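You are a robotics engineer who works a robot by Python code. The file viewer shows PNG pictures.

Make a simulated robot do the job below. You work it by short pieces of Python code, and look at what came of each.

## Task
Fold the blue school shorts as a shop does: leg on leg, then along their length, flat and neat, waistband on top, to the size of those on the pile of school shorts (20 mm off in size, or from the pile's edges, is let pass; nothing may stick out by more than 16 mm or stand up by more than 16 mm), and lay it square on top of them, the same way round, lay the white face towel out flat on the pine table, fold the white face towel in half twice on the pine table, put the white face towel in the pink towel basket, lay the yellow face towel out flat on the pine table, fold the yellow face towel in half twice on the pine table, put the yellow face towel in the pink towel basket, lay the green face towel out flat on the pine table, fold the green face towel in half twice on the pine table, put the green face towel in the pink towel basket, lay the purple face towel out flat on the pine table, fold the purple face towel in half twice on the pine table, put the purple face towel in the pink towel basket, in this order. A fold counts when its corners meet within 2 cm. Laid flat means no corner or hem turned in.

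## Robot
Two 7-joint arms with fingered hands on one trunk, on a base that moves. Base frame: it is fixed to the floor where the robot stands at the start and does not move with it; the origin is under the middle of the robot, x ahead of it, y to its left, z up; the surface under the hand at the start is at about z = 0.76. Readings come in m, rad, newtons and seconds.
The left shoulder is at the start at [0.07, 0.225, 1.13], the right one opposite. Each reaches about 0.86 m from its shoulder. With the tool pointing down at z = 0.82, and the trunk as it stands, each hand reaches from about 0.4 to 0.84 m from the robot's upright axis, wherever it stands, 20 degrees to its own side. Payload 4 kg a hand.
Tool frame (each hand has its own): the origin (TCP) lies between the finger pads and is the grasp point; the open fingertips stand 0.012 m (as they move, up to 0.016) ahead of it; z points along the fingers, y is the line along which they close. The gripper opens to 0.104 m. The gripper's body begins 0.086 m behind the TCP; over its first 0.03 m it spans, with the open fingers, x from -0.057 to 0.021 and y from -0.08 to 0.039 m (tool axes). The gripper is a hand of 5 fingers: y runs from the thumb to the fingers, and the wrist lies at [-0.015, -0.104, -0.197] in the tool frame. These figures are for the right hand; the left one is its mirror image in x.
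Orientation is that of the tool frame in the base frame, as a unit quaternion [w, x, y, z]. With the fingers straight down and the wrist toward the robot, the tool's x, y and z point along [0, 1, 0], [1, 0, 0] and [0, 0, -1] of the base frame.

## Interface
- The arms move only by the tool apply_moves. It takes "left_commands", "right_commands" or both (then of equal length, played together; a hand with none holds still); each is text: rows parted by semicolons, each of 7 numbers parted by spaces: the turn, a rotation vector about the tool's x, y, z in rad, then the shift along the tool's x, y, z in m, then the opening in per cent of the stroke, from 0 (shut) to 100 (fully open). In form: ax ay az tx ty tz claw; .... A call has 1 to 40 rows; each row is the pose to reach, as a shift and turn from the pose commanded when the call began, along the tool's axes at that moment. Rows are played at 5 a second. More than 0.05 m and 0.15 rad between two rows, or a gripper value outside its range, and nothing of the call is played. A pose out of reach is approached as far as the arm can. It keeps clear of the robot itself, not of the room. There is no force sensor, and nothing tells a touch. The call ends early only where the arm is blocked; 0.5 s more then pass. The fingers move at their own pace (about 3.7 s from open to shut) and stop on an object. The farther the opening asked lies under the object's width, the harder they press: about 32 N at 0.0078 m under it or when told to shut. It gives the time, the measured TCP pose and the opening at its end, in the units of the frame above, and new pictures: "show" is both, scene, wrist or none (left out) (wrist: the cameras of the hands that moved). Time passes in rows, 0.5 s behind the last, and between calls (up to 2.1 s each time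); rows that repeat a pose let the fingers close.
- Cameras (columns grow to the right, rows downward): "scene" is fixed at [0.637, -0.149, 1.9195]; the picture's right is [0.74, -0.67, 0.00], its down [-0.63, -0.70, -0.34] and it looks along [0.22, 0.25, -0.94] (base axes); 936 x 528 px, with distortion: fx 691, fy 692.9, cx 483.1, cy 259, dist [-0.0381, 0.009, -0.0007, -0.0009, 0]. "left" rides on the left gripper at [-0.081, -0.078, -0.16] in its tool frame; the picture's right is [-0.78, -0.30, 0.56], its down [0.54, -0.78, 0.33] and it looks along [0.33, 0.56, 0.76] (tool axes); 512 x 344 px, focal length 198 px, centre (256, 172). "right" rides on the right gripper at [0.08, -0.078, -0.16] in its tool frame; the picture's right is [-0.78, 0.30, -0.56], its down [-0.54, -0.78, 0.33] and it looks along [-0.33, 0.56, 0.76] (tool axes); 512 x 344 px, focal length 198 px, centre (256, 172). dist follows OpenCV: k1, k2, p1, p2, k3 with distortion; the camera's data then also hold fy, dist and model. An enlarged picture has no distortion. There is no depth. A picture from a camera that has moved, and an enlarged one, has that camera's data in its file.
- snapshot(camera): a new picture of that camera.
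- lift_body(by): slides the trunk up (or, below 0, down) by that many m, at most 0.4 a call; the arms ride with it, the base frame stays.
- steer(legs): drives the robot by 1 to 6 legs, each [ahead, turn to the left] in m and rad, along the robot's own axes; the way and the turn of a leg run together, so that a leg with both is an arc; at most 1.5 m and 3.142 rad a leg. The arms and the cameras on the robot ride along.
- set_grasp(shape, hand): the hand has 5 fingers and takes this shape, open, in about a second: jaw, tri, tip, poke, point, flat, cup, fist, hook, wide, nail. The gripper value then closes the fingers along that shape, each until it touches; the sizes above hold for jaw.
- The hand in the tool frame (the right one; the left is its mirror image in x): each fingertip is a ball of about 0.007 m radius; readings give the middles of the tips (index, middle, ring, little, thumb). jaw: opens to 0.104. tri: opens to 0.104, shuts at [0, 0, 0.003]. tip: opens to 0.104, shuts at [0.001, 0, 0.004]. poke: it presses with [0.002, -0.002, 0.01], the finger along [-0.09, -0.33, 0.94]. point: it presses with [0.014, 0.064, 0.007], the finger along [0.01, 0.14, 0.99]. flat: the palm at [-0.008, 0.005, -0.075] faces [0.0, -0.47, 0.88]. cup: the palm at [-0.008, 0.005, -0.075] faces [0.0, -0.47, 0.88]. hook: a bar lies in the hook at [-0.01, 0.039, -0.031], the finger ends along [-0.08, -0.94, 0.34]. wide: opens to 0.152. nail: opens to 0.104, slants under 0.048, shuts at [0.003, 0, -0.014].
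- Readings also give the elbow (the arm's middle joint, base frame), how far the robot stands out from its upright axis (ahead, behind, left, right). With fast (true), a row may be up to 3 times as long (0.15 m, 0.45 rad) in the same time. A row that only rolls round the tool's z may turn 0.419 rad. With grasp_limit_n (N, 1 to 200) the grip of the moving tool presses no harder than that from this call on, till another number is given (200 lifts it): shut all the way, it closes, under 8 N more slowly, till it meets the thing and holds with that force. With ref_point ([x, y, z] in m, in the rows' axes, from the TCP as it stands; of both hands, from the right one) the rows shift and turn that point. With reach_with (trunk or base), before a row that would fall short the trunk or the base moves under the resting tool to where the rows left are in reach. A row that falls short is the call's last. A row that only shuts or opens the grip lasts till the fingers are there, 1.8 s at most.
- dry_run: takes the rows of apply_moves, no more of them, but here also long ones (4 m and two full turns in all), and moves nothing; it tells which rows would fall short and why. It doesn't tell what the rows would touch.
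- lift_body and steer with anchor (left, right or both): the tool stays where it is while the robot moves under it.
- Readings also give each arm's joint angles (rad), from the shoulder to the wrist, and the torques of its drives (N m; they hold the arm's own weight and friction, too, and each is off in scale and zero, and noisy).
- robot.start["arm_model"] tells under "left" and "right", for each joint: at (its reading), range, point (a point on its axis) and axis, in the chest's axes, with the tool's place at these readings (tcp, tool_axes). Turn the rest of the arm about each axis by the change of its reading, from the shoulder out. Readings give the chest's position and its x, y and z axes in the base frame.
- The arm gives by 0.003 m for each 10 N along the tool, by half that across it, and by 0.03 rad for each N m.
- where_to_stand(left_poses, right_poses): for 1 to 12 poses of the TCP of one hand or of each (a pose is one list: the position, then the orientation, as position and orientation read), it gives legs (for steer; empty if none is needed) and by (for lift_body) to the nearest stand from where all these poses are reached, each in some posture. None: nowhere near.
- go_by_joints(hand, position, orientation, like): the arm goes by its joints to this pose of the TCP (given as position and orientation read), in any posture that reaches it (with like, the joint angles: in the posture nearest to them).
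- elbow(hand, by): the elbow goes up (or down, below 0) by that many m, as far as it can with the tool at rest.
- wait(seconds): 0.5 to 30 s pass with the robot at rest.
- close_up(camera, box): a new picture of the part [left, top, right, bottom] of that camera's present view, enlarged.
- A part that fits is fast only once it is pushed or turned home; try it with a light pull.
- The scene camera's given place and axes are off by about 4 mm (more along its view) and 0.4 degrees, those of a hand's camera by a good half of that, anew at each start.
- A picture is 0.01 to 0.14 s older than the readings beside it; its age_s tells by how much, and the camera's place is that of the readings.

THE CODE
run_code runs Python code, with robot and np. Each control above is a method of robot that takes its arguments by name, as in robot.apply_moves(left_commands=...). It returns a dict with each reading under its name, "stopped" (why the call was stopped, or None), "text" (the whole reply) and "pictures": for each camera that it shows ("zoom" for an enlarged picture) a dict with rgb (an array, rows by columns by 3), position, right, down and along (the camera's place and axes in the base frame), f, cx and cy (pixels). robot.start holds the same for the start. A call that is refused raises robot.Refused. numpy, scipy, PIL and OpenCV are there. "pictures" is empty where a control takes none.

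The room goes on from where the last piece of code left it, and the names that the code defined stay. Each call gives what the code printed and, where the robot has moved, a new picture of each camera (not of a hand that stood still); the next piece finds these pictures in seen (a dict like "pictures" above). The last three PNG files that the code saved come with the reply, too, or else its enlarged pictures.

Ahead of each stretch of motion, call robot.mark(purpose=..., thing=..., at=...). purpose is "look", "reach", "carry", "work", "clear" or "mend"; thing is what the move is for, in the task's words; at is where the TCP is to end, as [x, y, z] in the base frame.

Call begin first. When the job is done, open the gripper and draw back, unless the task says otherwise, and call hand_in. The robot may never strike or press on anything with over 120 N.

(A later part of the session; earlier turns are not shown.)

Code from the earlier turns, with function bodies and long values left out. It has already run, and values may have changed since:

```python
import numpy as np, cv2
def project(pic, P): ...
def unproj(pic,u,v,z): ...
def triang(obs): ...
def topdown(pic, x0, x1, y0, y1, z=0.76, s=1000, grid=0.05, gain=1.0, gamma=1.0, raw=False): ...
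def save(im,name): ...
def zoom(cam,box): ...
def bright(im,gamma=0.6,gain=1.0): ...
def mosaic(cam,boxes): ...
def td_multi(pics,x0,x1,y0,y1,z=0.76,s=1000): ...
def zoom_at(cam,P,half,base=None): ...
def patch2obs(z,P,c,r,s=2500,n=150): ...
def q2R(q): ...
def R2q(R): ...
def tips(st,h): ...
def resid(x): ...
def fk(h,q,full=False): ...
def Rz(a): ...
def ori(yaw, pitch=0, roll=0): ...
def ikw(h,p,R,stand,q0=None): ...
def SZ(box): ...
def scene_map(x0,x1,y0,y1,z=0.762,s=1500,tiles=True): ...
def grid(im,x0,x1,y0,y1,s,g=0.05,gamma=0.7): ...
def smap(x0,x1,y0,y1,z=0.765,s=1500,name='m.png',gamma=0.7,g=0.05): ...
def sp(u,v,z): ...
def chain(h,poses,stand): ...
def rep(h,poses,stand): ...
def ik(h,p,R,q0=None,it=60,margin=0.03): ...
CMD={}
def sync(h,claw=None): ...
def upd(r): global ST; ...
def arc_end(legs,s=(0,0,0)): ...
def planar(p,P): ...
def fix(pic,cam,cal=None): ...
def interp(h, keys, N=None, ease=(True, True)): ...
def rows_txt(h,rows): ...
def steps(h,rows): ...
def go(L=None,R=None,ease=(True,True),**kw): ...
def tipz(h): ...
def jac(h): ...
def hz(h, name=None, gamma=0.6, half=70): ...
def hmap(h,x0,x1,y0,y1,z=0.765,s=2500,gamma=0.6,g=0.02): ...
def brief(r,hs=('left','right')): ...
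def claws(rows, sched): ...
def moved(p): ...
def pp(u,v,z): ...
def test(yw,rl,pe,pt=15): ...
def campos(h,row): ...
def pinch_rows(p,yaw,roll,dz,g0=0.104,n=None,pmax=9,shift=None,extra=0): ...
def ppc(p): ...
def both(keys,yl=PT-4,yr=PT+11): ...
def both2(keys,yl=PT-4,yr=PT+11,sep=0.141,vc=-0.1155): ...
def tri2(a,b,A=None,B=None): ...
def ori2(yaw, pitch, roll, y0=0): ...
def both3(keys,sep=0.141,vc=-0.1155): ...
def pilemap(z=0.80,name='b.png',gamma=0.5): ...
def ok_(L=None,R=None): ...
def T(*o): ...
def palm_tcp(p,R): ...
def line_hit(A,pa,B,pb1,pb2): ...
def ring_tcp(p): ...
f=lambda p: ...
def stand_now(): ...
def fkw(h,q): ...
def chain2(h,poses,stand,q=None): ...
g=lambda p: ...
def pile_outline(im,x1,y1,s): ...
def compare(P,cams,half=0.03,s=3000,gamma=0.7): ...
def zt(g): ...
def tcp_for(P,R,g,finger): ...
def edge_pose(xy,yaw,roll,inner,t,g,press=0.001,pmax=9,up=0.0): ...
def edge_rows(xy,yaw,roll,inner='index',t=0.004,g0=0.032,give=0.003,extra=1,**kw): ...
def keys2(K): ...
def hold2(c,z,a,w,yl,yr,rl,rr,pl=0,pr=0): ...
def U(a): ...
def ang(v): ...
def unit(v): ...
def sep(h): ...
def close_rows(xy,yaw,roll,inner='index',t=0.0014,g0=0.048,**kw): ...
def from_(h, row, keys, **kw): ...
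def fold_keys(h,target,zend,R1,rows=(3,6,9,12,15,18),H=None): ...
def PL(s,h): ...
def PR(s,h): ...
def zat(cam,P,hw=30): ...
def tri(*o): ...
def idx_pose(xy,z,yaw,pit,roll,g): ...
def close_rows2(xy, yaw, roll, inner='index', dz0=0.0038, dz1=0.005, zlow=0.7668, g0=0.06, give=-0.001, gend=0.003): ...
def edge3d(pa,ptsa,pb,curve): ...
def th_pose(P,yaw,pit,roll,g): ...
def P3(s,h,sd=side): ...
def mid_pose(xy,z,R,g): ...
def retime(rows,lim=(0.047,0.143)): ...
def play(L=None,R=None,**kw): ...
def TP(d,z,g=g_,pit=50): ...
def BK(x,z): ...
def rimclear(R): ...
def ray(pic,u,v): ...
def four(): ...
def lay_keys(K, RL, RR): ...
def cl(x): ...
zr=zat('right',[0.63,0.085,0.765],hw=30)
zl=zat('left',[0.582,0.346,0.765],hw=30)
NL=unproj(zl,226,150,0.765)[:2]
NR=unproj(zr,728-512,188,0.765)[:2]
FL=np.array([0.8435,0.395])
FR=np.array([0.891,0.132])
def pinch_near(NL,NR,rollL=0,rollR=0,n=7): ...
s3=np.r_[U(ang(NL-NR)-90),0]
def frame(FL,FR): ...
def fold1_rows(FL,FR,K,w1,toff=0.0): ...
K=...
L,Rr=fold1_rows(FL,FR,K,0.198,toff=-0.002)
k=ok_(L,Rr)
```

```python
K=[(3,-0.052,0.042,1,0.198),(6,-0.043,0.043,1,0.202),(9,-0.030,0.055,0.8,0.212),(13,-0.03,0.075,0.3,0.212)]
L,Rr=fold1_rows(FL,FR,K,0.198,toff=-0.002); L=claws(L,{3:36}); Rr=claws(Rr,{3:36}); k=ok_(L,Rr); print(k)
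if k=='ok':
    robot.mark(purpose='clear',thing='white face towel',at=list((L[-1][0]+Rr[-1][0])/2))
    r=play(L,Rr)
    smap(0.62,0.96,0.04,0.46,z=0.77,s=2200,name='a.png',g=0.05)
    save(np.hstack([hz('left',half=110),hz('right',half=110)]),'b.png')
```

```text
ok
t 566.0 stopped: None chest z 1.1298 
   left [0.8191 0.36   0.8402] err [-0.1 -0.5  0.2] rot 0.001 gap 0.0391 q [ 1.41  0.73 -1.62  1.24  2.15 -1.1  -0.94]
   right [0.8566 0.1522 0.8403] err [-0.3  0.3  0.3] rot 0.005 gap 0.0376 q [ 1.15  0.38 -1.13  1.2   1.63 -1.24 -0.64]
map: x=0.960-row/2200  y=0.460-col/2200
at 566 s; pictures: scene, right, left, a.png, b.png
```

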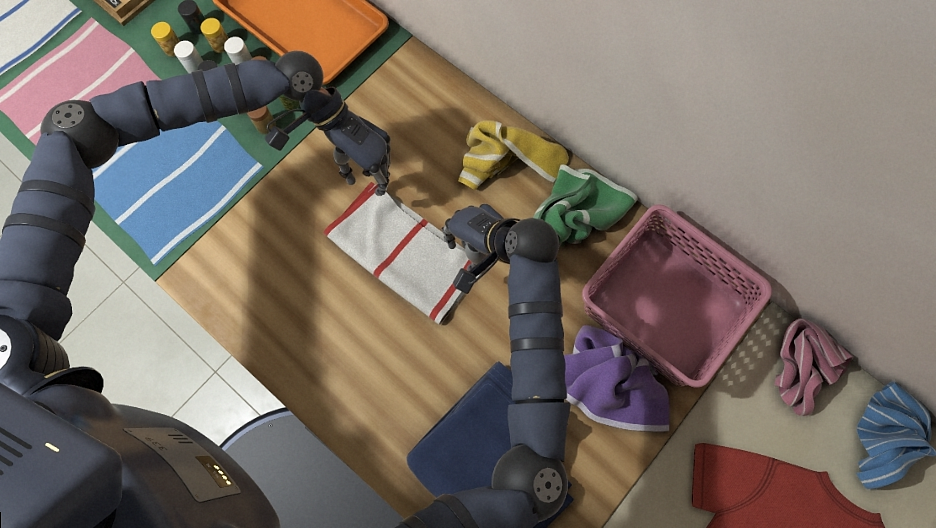

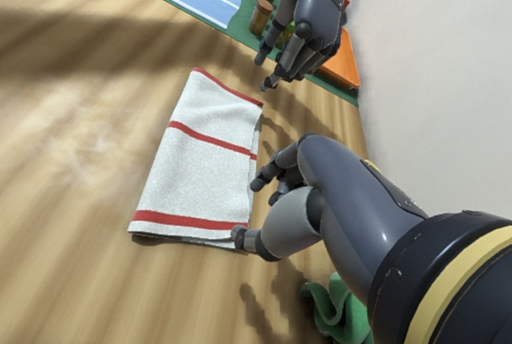

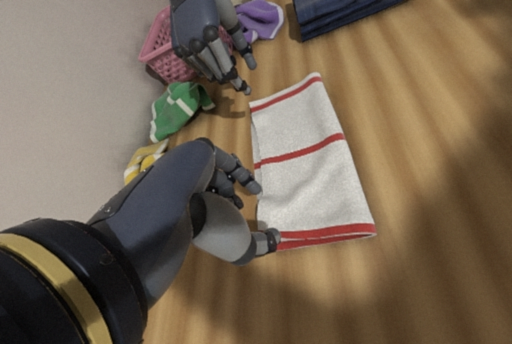

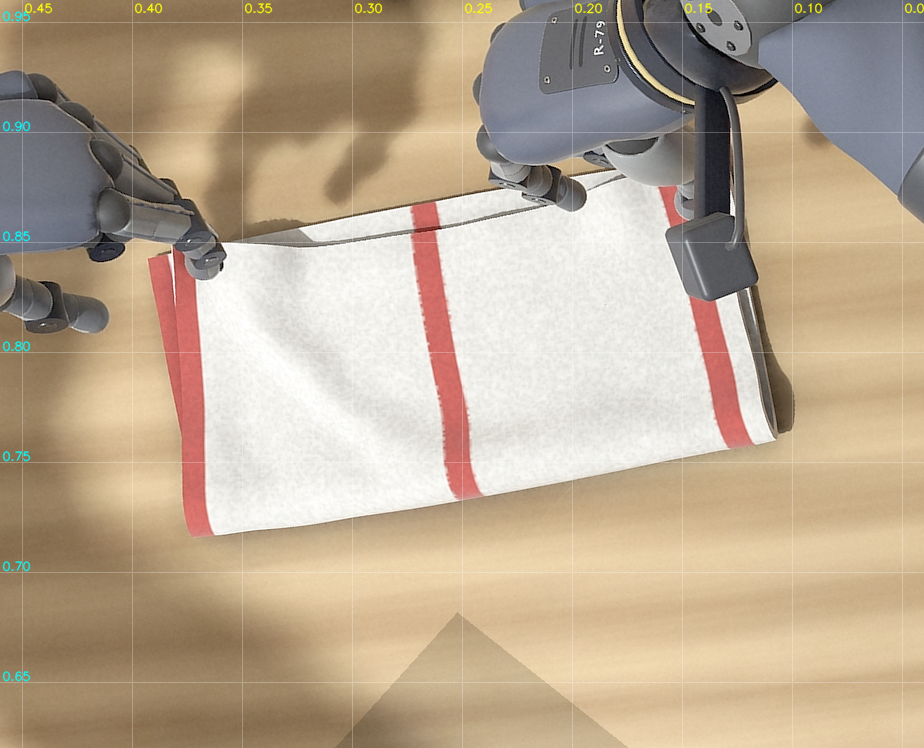

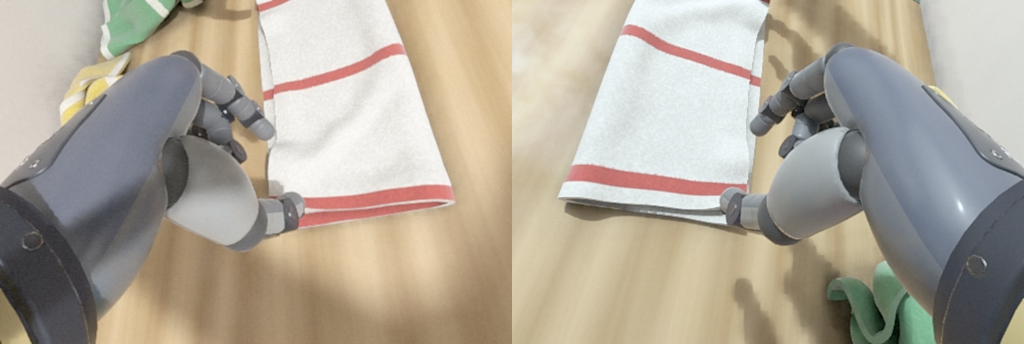

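```python
def smooth_rows(FL,FR,t0=(0.068,0.068),t1=(0.120,0.120),s0=-0.022,s1=-0.016,z=0.7707,pit=-10,g=0.037):
    O,a,s,t=frame(FL,FR); out=[]
    for i,(h,sg,yaw,rl) in enumerate((('left',1,a-180+14,4),('right',-1,a-14,-4))):
        P=lambda ss,tt,zz: idx_pose(O+ss*s+sg*tt*t,zz,yaw,pit,rl,g)
        c=g/0.104*100
        out.append(interp(h,[(4,*P(s0,t0[i],z+0.018),c),(7,*P(s0,t0[i],z),c),(15,*P(s1,t1[i],z),c),(17,*P(s1,t1[i]+0.002,z+0.012),c),(20,*P(s1-0.01,t1[i]+0.01,z+0.05),c)]))
    return out
L,Rr=smooth_rows(FL,FR); k=ok_(L,Rr); print(k)
if k=='ok':
    robot.mark(purpose='work',thing='white face towel',at=list((L[14][0]+Rr[14][0])/2))
    r=play(L,Rr)
    smap(0.62,0.96,0.04,0.46,z=0.77,s=2200,name='a.png',g=0.05)
    save(np.hstack([hz('left',half=110),hz('right',half=110)]),'b.png')
```

```text
ok
t 570.4 stopped: None chest z 1.1289 
   left [0.8067 0.4097 0.8285] err [-0.7 -0.6 -0.1] rot 0.004 gap 0.0380 q [ 1.53  0.86 -1.78  1.49  1.86 -0.94 -0.81]
   right [0.8622 0.1049 0.8284] err [-0.3 -0.1 -0.2] rot 0.003 gap 0.0386 q [ 1.19  0.5  -1.25  1.44  1.39 -1.2  -0.52]
map: x=0.960-row/2200  y=0.460-col/2200
at 570 s; pictures: scene, right, left, a.png, b.png
```

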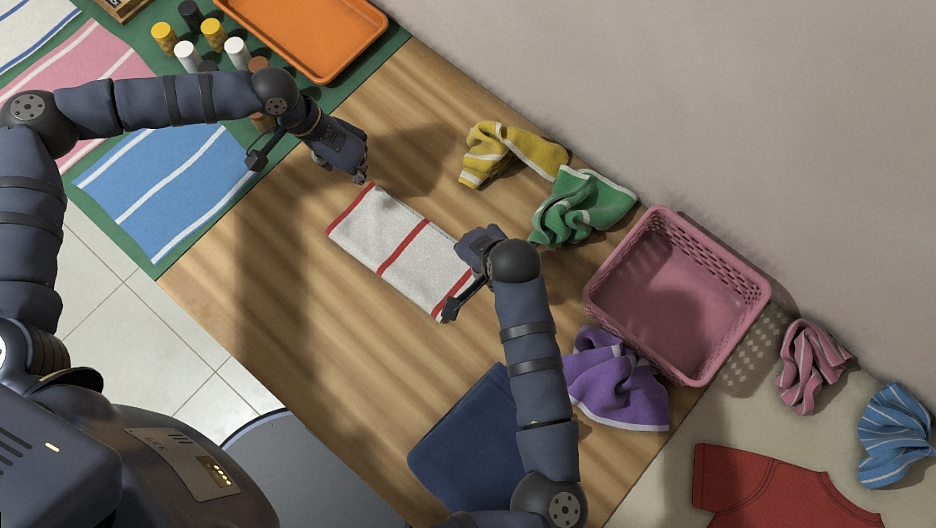

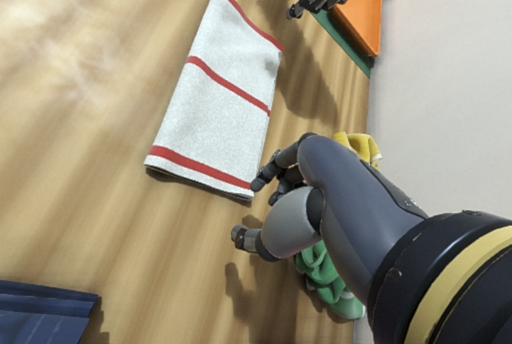

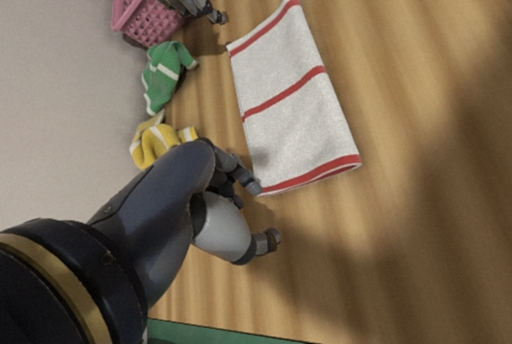

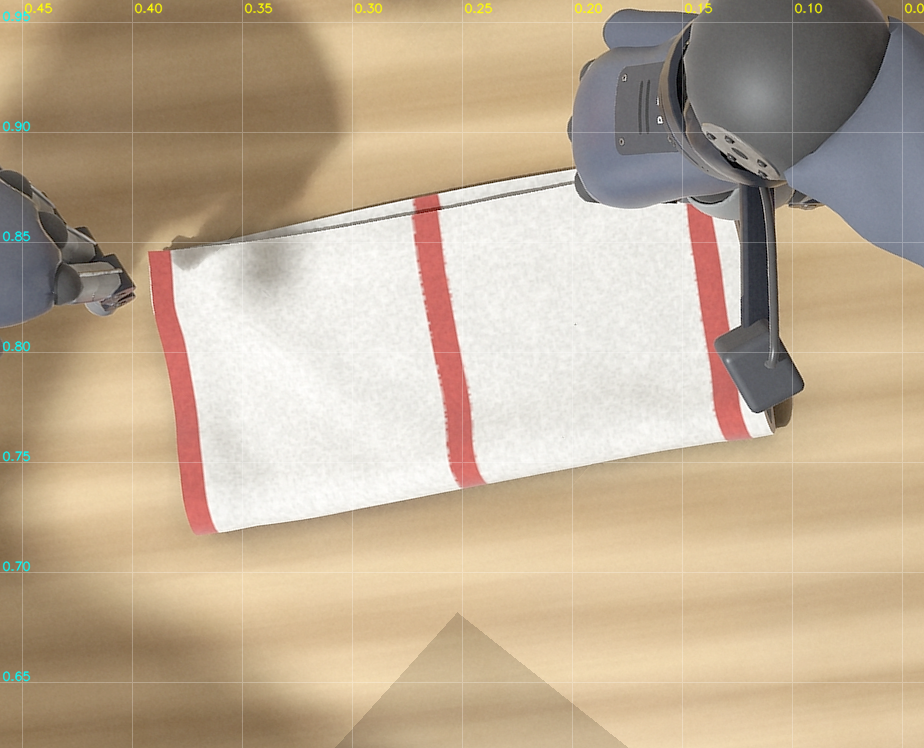

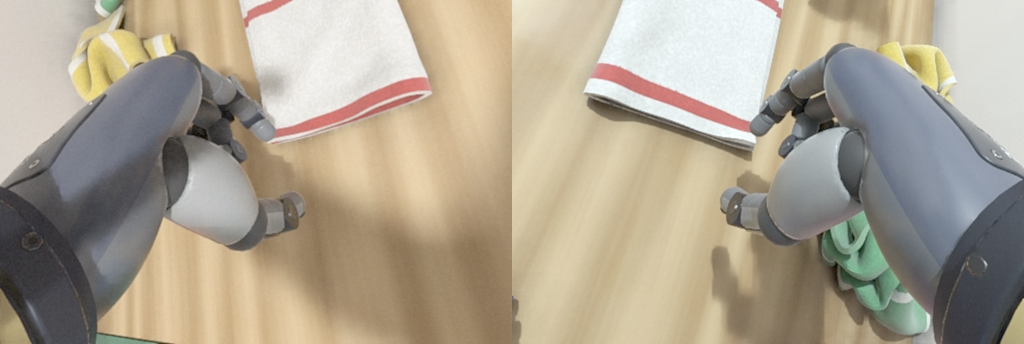

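```python
im=hmap('right',0.74,0.92,0.07,0.23,z=0.769,s=4000,gamma=0.9); save(im,'a.png')
```

```text
at 570 s; pictures: a.png
```

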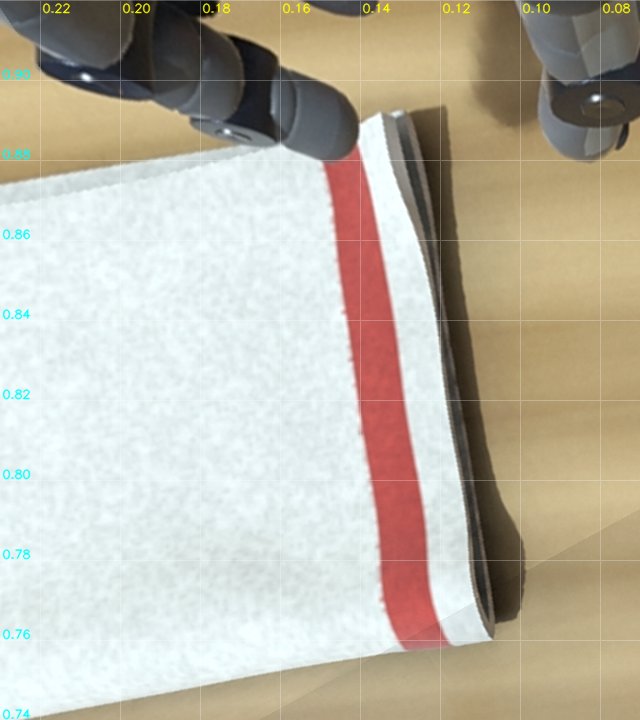

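```python
E0=np.array([0.836,0.120]); a2=100.2; xy=E0+0.056*U(a2)
C=close_rows2(xy,a2,-3)
A=interp('right',[(4,C[0][0]+[0.002,-0.003,0.022],C[0][1],58),(8,C[0][0],C[0][1],58)]); A=claws(A,{0:58})
up=from_('right',C[-1],[(4,C[-1][0]+np.r_[0.012*U(a2),0.026],ori(a2,2,-5),0)])
Rr=A+C[1:]+up
L=interp('left',[(5,(0.77,0.47,0.87),ori(-66,-3,0),36),(10,(0.73,0.52,0.91),ori(-62,5,0),36)])
k=ok_(L,Rr); print(k)
if k=='ok':
    robot.mark(purpose='reach',thing='white face towel',at=list(C[0][0]))
    r=play(L+[L[-1]]*(len(Rr)-len(L)),Rr); print(sep('right'))
    smap(0.62,0.96,0.04,0.46,z=0.77,s=2200,name='a.png',g=0.05)
    save(np.hstack([hz('right',half=110),hz('right',half=45)]),'b.png')
```

```text
ok
t 575.7 stopped: None chest z 1.1288 
   left [0.7288 0.5196 0.9102] err [-1.2 -0.4  0.2] rot 0.006 gap 0.0380 q [ 1.53  1.27 -1.62  1.54  2.22 -1.12 -1.15]
   right [0.8253 0.1772 0.8   ] err [-0.3 -0.  -0.3] rot 0.003 gap 0.0002 q [ 1.07  0.41 -1.21  1.4   1.51 -1.07 -0.83]
0.018470246343782207
map: x=0.960-row/2200  y=0.460-col/2200
at 576 s; pictures: scene, right, left, a.png, b.png
```

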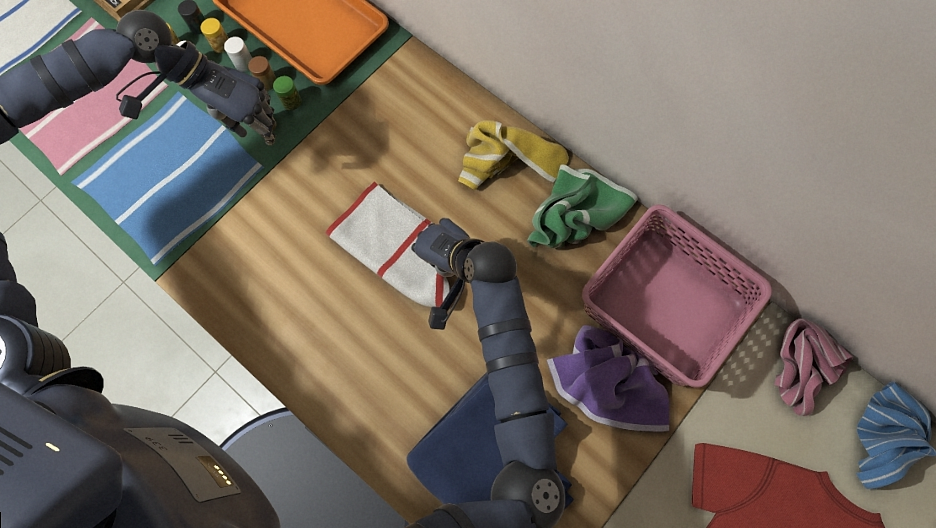

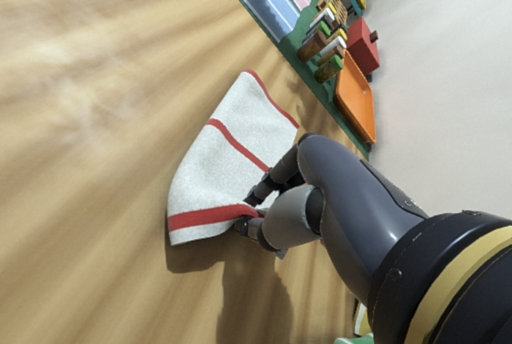

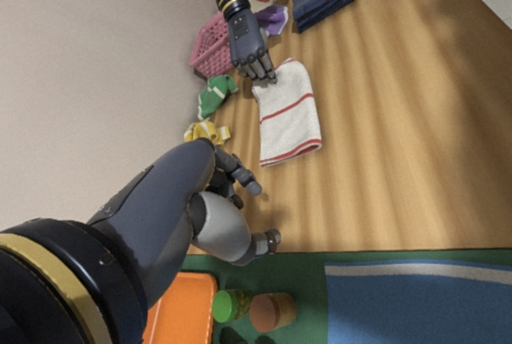

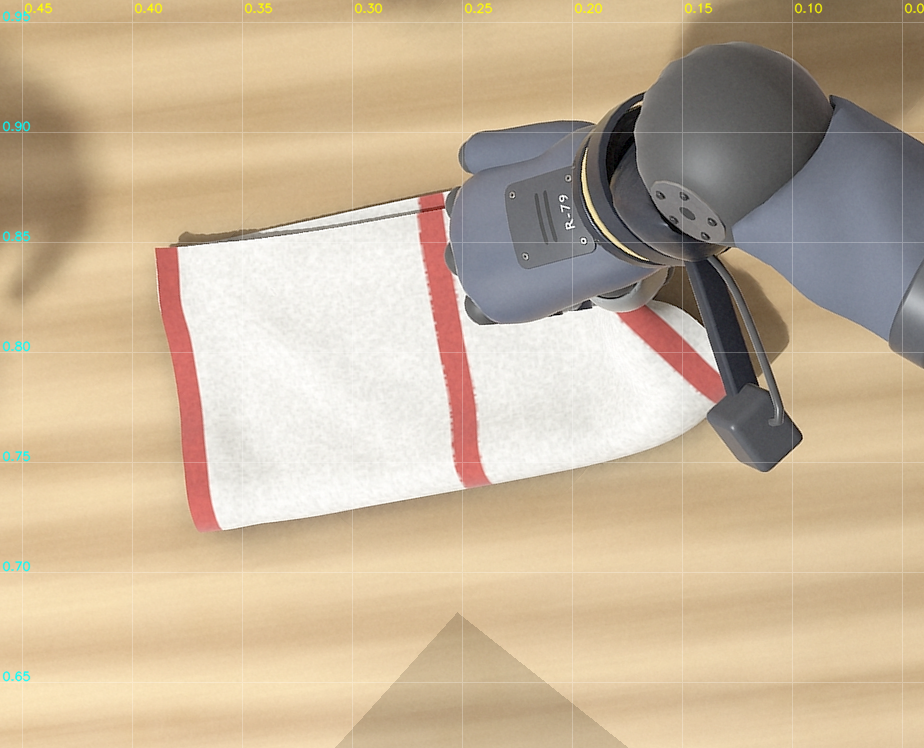

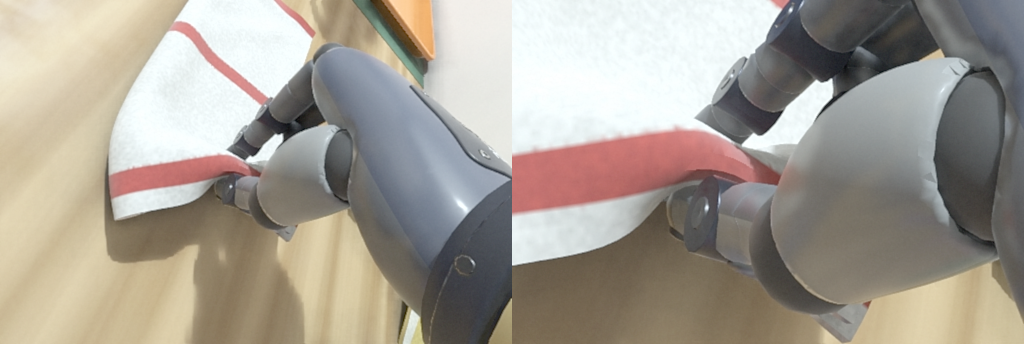

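```python
E1=np.array([0.789,0.380])
def f2(s,h,pit,roll,lat=0.0): return (np.r_[E1+s*U(a2)+lat*U(a2-90),0.765+h],ori(a2,pit,roll),0)
Rr=interp('right',[(3,*f2(-0.175,0.068,-4,-9)),(6,*f2(-0.134,0.097,-14,-14)),(9,*f2(-0.106,0.078,-24,-18)),(12,*f2(-0.084,0.057,-30,-20)),(15,*f2(-0.058,0.049,-32,-20))])
k=ok_(None,Rr); print(k)
if k=='ok':
    robot.mark(purpose='work',thing='white face towel',at=list(f2(-0.044,0.047,0,0)[0]))
    r=play(None,Rr); print(sep('right'))
    smap(0.66,0.92,0.17,0.46,z=0.775,s=3000,name='a.png',g=0.02)
    zl=zat('left',[0.79,0.32,0.79],hw=60)
    save(np.hstack([hz('right',half=110),bright(zl['rgb'],0.7)]),'b.png')
```

```text
ok
t 579.1 stopped: None chest z 1.1287 
   right [0.7991 0.3231 0.8134] err [-0.2  0.2 -0.6] rot 0.003 gap 0.0004 q [ 1.32 -0.25 -1.55  1.01  1.01 -1.32 -0.3 ]
0.01831311005809772
map: x=0.920-row/3000  y=0.460-col/3000
at 579 s; pictures: scene, right, a.png, b.png
```

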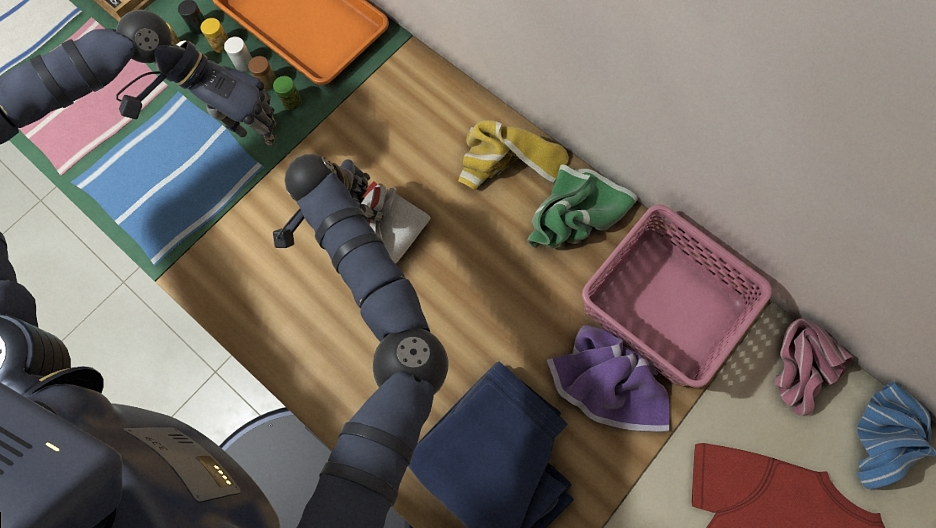

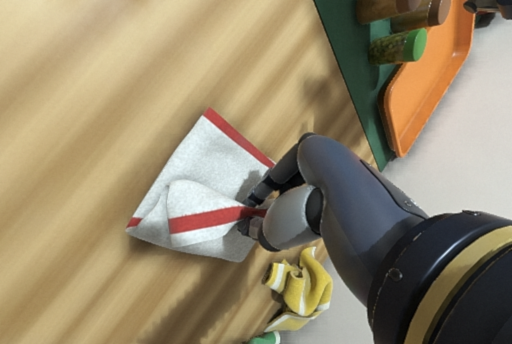

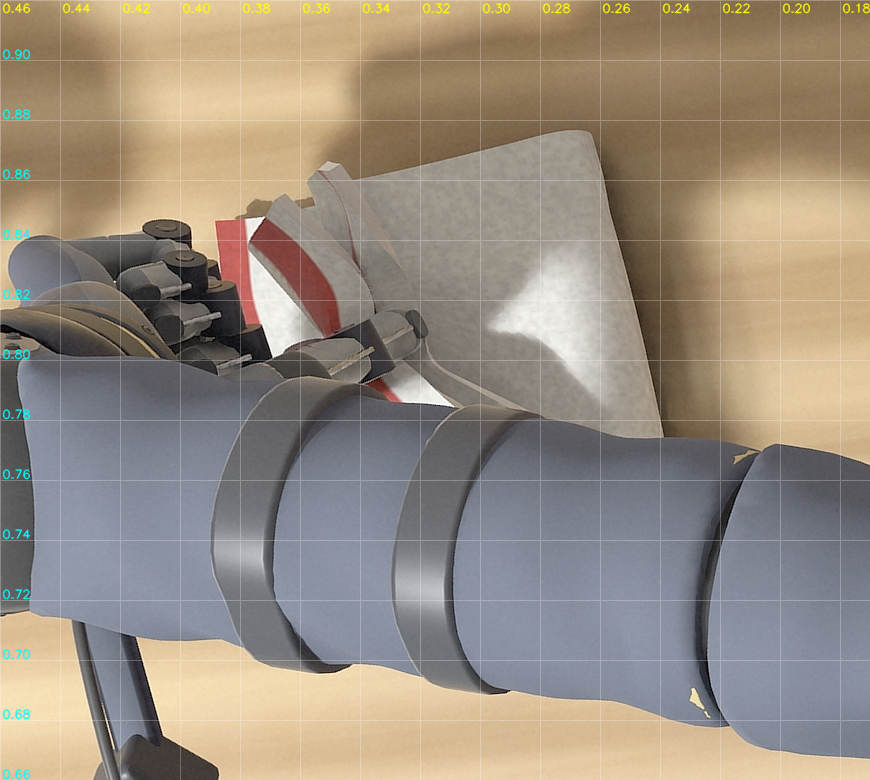

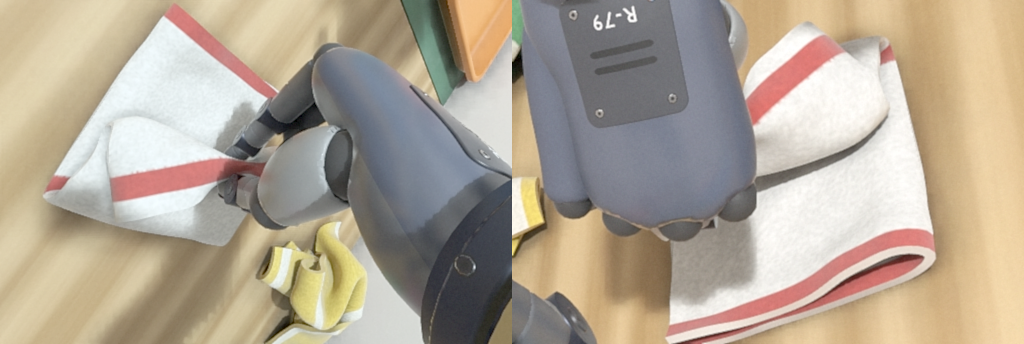

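```python
Rr=interp('right',[(3,*f2(-0.053,0.047,-32,-20,0.005)),(7,*f2(-0.046,0.049,-32,-20,0.005)),(10,*f2(-0.036,0.066,-28,-18,0.005)),(15,*f2(-0.05,0.105,-8,-10,0.0))])
Rr=claws(Rr,{3:60})
k=ok_(None,Rr); print(k)
if k=='ok':
    robot.mark(purpose='clear',thing='white face towel',at=list(Rr[-1][0]))
    r=play(None,Rr)
    smap(0.66,0.92,0.17,0.46,z=0.775,s=3000,name='a.png',g=0.02)
    zl=zat('left',[0.79,0.32,0.78],hw=60)
    save(np.hstack([hz('right',half=110),bright(zl['rgb'],0.7)]),'b.png')
```

```text
ok
t 582.6 stopped: None chest z 1.1293 
   right [0.7974 0.331  0.8699] err [-0.5  0.2 -0.1] rot 0.004 gap 0.0625 q [ 1.4  -0.01 -1.47  1.18  1.44 -1.06 -0.47]
map: x=0.920-row/3000  y=0.460-col/3000
at 583 s; pictures: scene, right, a.png, b.png
```

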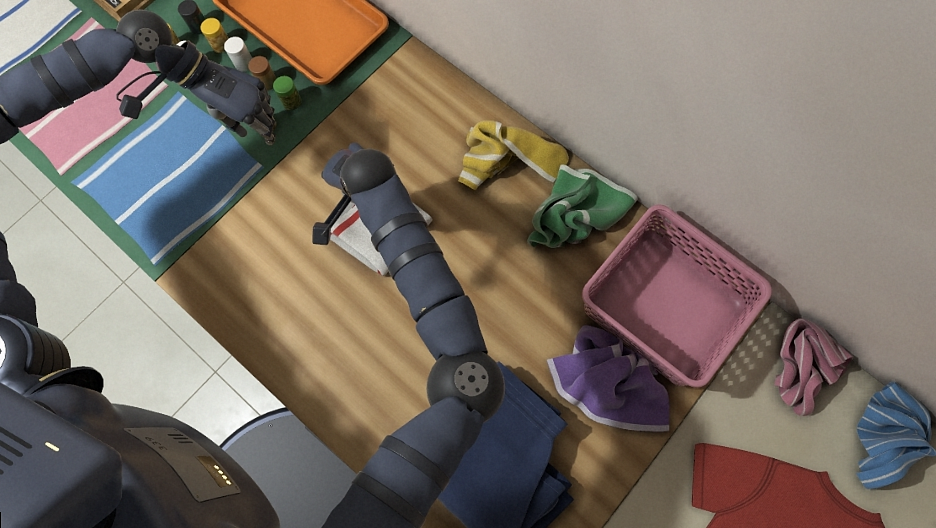

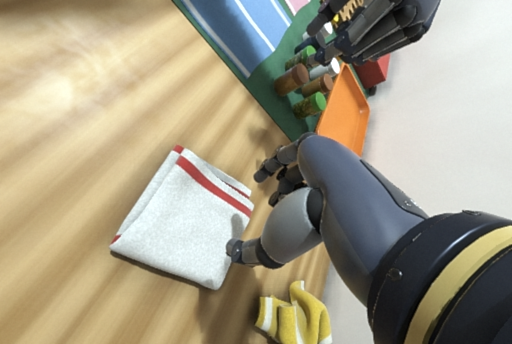

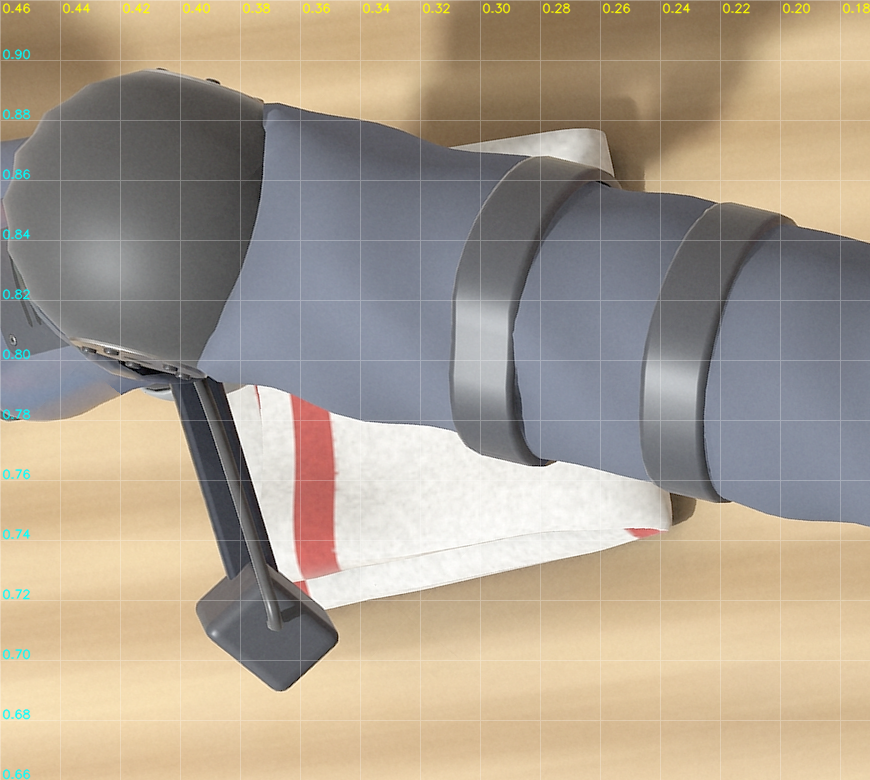

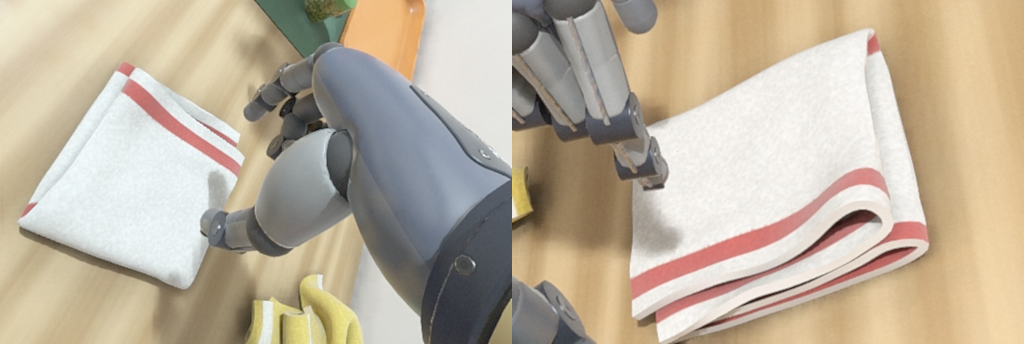

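```python
zl=zat('left',[0.848,0.388,0.772],hw=22); zr=zat('right',[0.848,0.388,0.772],hw=22)
save(np.hstack([bright(zl['rgb'],0.7),bright(zr['rgb'],0.9)]),'a.png')
save(hmap('right',0.69,0.90,0.21,0.43,z=0.779,s=3500,gamma=0.9),'b.png')
```

```text
at 583 s; pictures: a.png, b.png
```

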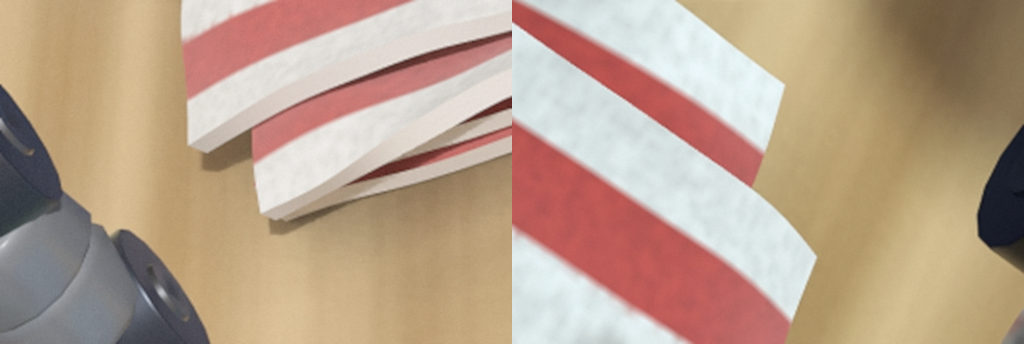

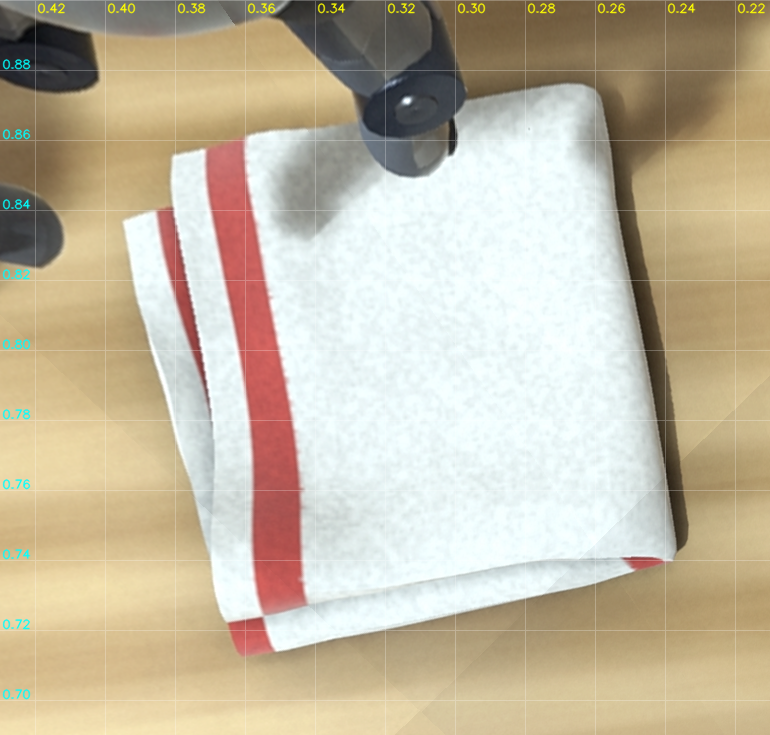

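```python
T4,r4=tri((zl,188,146),(zr,817-512,257)); T3,r3=tri((zl,261,211),(zr,785-512,85)); print(T4,r4,T3,r3,np.linalg.norm(T4-T3))
T1=unproj(zl,285,222,0.7615); print(T1)
for P in ([0.847,0.389,0.767],[0.8485,0.388,0.763]): print(np.linalg.norm(T4-P),np.linalg.norm(T3-P),project(zl,np.array([P])))
```

```text
[0.8593 0.3824 0.7769] 0.0016846322316114205 [0.8412 0.3976 0.7755] 0.0017567122439143372 0.023680617781796642
[0.8485 0.3923 0.7615]
0.017093830590282175 0.013424474165304208 [[277.4254 191.9277]]
0.018447373932240125 0.017383914057886137 [[283.5629 197.3635]]
at 583 s; pictures: none, as the robot has not moved
```

```python
zl=zat('left',[0.77,0.36,0.78],hw=42); zr=zat('right',[0.77,0.36,0.78],hw=60)
save(np.hstack([bright(zl['rgb'],0.7),bright(zr['rgb'],0.9)]),'a.png')
```

```text
at 583 s; pictures: a.png
```

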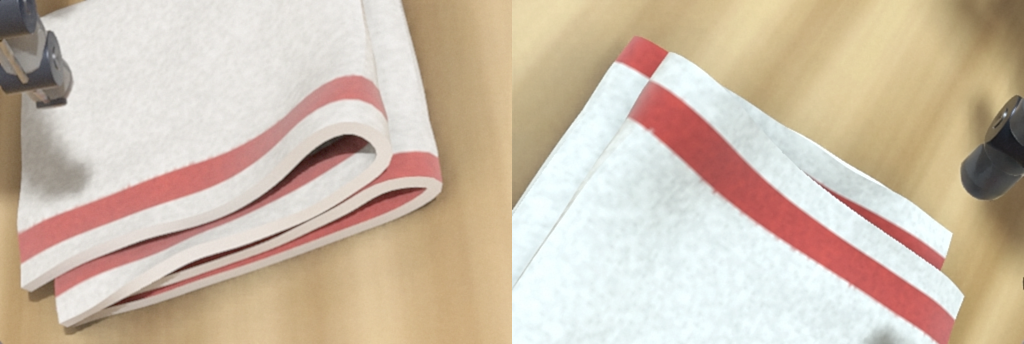

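```python
print(edge3d(zl,[(22,262),(100,229),(180,198),(240,174),(280,140),(310,112),(345,99),(375,103)],zr,[(138,80),(142,81),(160,91),(200,124),(240,163),(280,202),(340,243),(400,286),(443,319)]))
print(tipz('right'))
```

```text
[[0.8613 0.3728 0.779 ]
 [0.8285 0.3671 0.7805]
 [0.7984 0.3617 0.7805]
 [0.7771 0.3581 0.781 ]
 [0.7604 0.3545 0.7885]
 [0.748  0.3521 0.795 ]
 [0.7372 0.351  0.7955]
 [0.7298 0.3519 0.7915]]
   right tips [[0.7919, 0.3664, 0.8609], [0.7964, 0.3332, 0.9183], [0.8117, 0.3342, 0.9302], [0.8037, 0.2934, 0.8718]]
[[0.7919 0.3664 0.8609]
 [0.7964 0.3332 0.9183]
 [0.8117 0.3342 0.9302]
 [0.821  0.3357 0.9375]
 [0.8037 0.2934 0.8718]]
at 583 s; pictures: none, as the robot has not moved
```

```python
P=lambda x,y,z: idx_pose((x,y),z,100,-12,-8,0.062)
Rr=interp('right',[(4,*P(0.756,0.343,0.818),60),(7,*P(0.750,0.341,0.7965),60),(11,*P(0.737,0.341,0.7955),60),(14,*P(0.737,0.341,0.815),60),(19,(0.797,0.31,0.83),ori(100,0,-5),66)])
k=ok_(None,Rr); print(k)
if k=='ok':
    robot.mark(purpose='work',thing='white face towel',at=list(Rr[10][0]))
    r=play(None,Rr)
    zl=zat('left',[0.80,0.36,0.78],hw=48); 
    save(np.hstack([bright(zl['rgb'],0.7),hz('right',half=110)]),'a.png')
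    save(hmap('right',0.69,0.90,0.21,0.43,z=0.779,s=3500,gamma=0.9),'b.png')
```

```text
ok
t 586.9 stopped: None chest z 1.129 
   right [0.7971 0.3104 0.8302] err [0.1 0.4 0.2] rot 0.001 gap 0.0678 q [ 1.27  0.09 -1.42  1.2   1.52 -0.98 -0.61]
at 587 s; pictures: scene, right, a.png, b.png
```

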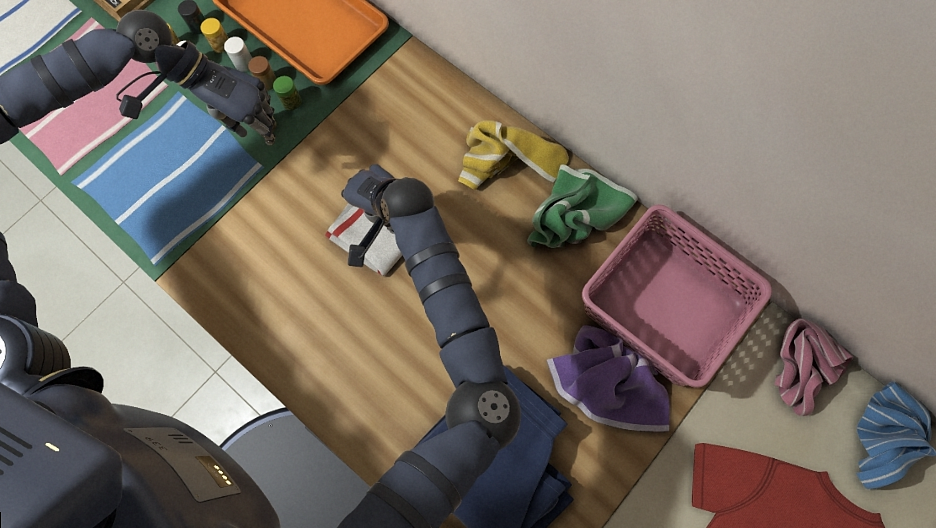

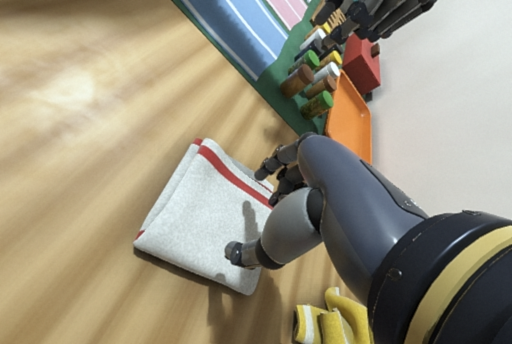

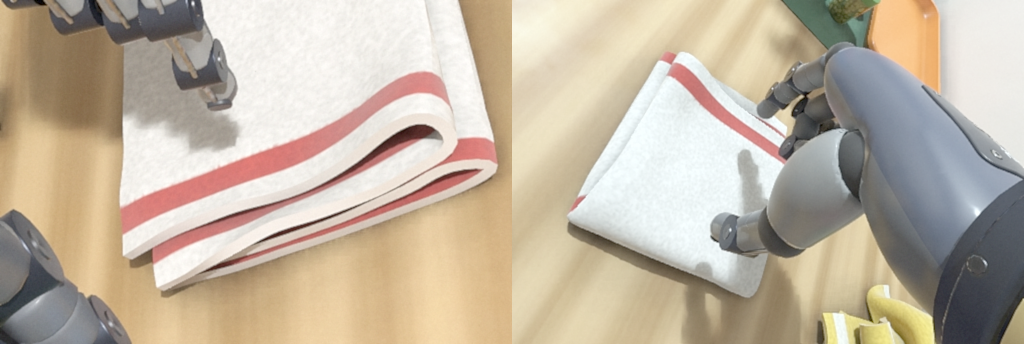

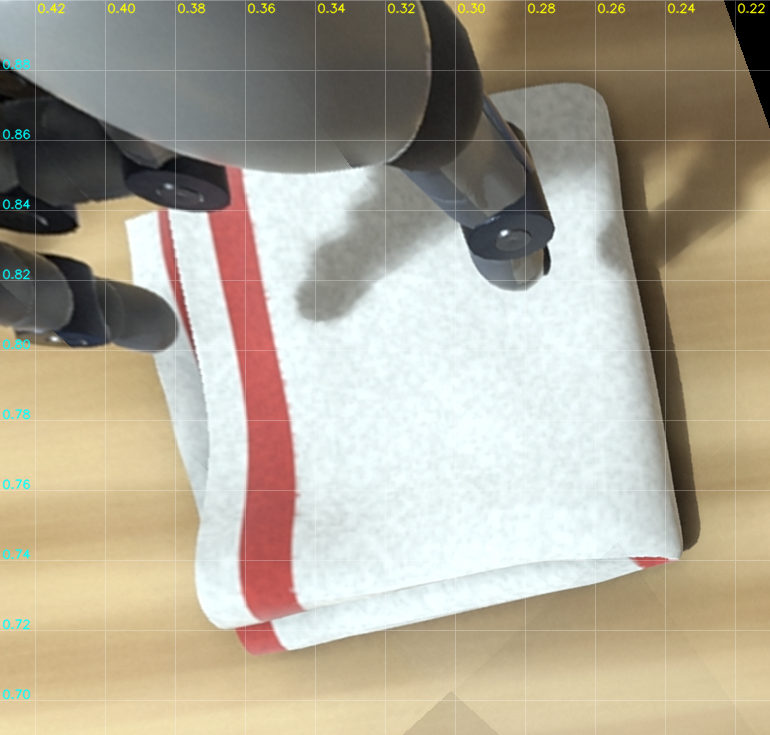

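```python
T4n=unproj(zl,122,252,0.777); T3n=unproj(zl,156,286,0.7755); print(T4n,T3n,np.linalg.norm(T4n-T3n))
```

```text
[0.8623 0.38   0.777 ] [0.8439 0.397  0.7755] 0.025039679176753576
at 587 s; pictures: none, as the robot has not moved
```

```python
def top_pinch(c,yaw,roll,z,g0=0.068,gend=0.012):
    R=ori(yaw,0,roll); n=int(np.ceil((g0-gend)/0.0058))+2; out=[(*mid_pose(c,z,R,g0),g0/0.104*100)]
    for i in range(1,n+1):
        g=max(gend,g0-0.029*(0.2*i+0.05)); out.append((*mid_pose(c,z+0.0007*max(0,i-n+3),R,g),0))
    return out
C=top_pinch((0.7985,0.309),100,-4,0.7755)
A=interp('right',[(3,C[0][0]+[0,0,0.018],C[0][1],None),(7,C[0][0],C[0][1],None)])
up=from_('right',C[-1],[(6,C[-1][0]+[0,0,0.06],None,0)])
Rr=A+C[1:]+up; k=ok_(None,Rr); print(k)
if k=='ok':
    robot.mark(purpose='reach',thing='white face towel',at=list(C[0][0]))
    r=play(None,A+C[1:],grasp_limit_n=18); print(sep('right')); tipz('right')
    zl=zat('left',[0.80,0.32,0.79],hw=55); 
    save(np.hstack([bright(zl['rgb'],0.7),hz('right',half=100)]),'a.png')
```

```text
ok
t 591.4 stopped: None chest z 1.1293 
   right [0.7977 0.3102 0.7836] err [-0.5  1.2  1.9] rot 0.004 gap 0.0346 q [ 1.2   0.06 -1.44  1.11  1.53 -0.93 -0.7 ]
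0.0534271466578555
   right tips [[0.7949, 0.3271, 0.7791], [0.8028, 0.307, 0.8317], [0.8195, 0.307, 0.8416], [0.8043, 0.2745, 0.7809]]
at 592 s; pictures: scene, right, a.png
```

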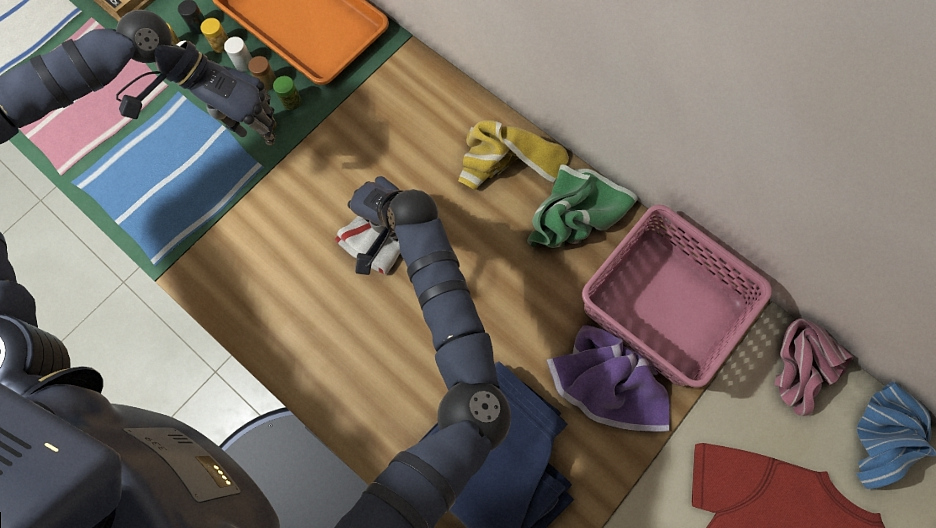

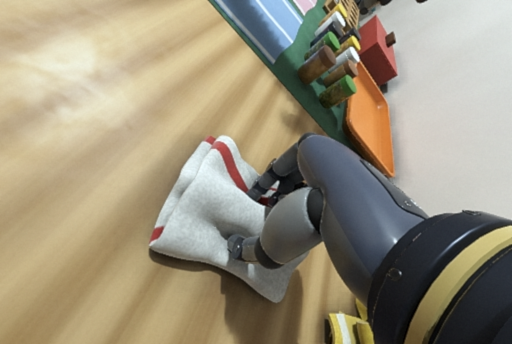

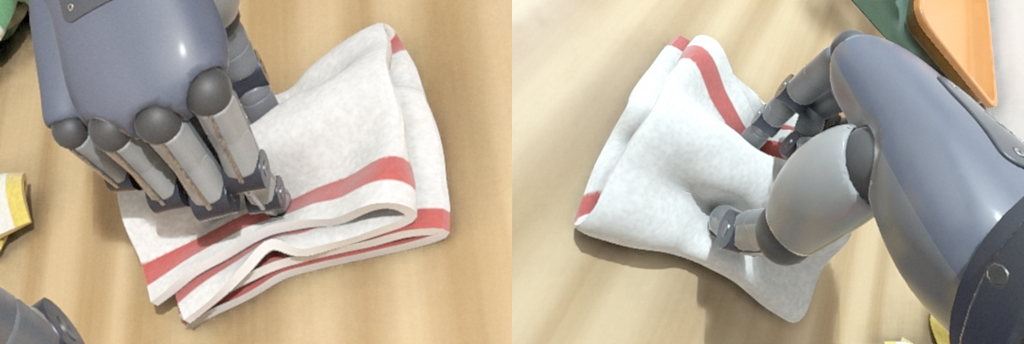

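```python
p=CMD['right'][0].copy()
Rr=interp('right',[(4,p+[0,0,0.005],None,0),(7,p+[0,0,0.009],None,0)])
r=play(None,Rr,grasp_limit_n=25); print(sep('right')); tipz('right')
zl=zat('left',[0.80,0.32,0.79],hw=55); 
save(np.hstack([bright(zl['rgb'],0.7),hz('right',half=100)]),'a.png')
```

```text
t 593.5 stopped: None chest z 1.1293 
   right [0.7978 0.3092 0.7903] err [-0.4  0.2 -0.4] rot 0.006 gap 0.0021 q [ 1.21  0.06 -1.44  1.12  1.53 -0.94 -0.68]
0.02648527893000185
   right tips [[0.7948, 0.3077, 0.7873], [0.803, 0.3068, 0.8487], [0.8183, 0.3075, 0.8556], [0.8037, 0.2828, 0.7878]]
at 594 s; pictures: scene, right, a.png
```

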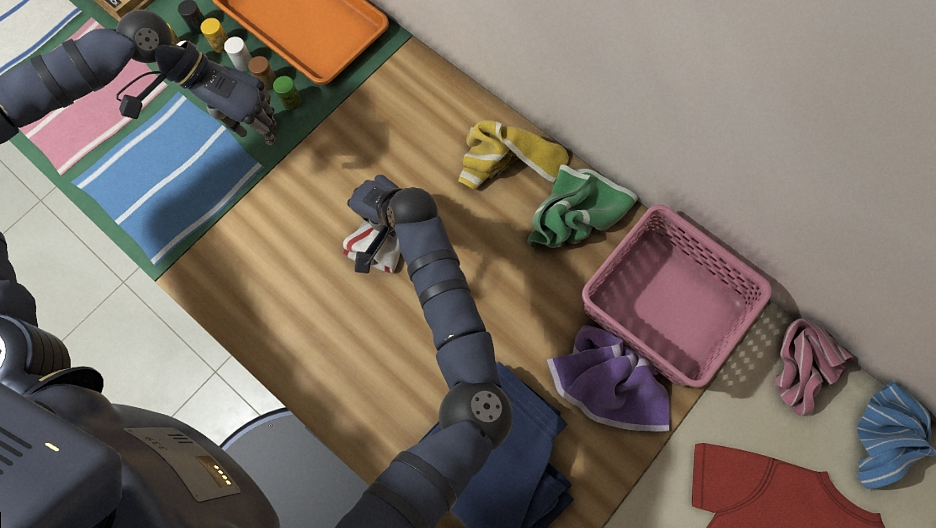

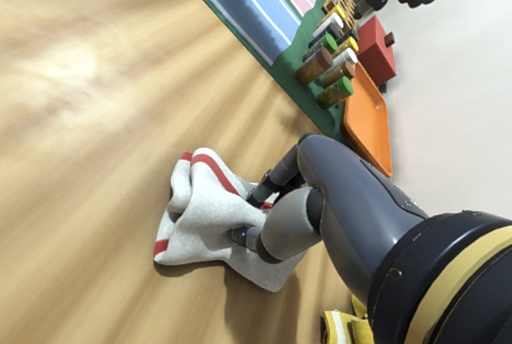

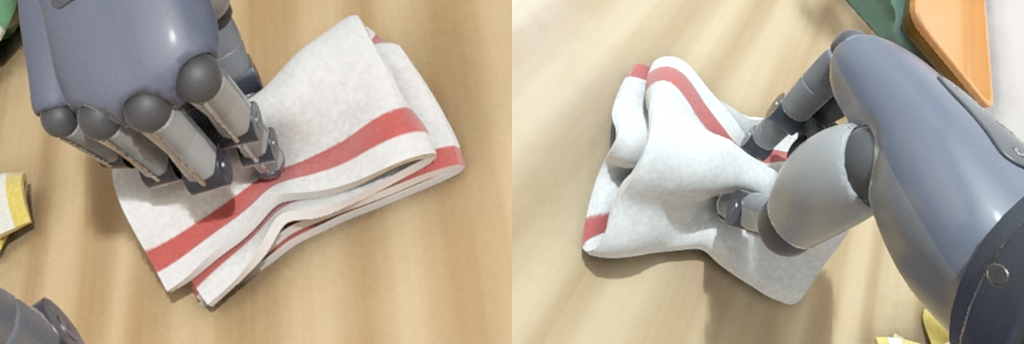

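```python
robot.mark(purpose='carry',thing='white face towel',at=list(BK(1.067,0.80)))
p=CMD['right'][0].copy()
Rr=interp('right',[(6,p+[0.004,-0.006,0.07],ori(97,0,-4),0)])
r=play(None,Rr); print(sep('right'))
zl=zat('left',[0.80,0.31,0.84],hw=60); 
save(np.hstack([bright(zl['rgb'],0.7),hz('right',half=100)]),'a.png')
```

```text
t 595.1 stopped: None chest z 1.1292 
   right [0.8018 0.3035 0.8606] err [-0.4  0.5 -0.1] rot 0.004 gap 0.0019 q [ 1.32  0.12 -1.41  1.24  1.54 -1.01 -0.53]
0.025613082594642917
at 596 s; pictures: scene, right, a.png
```

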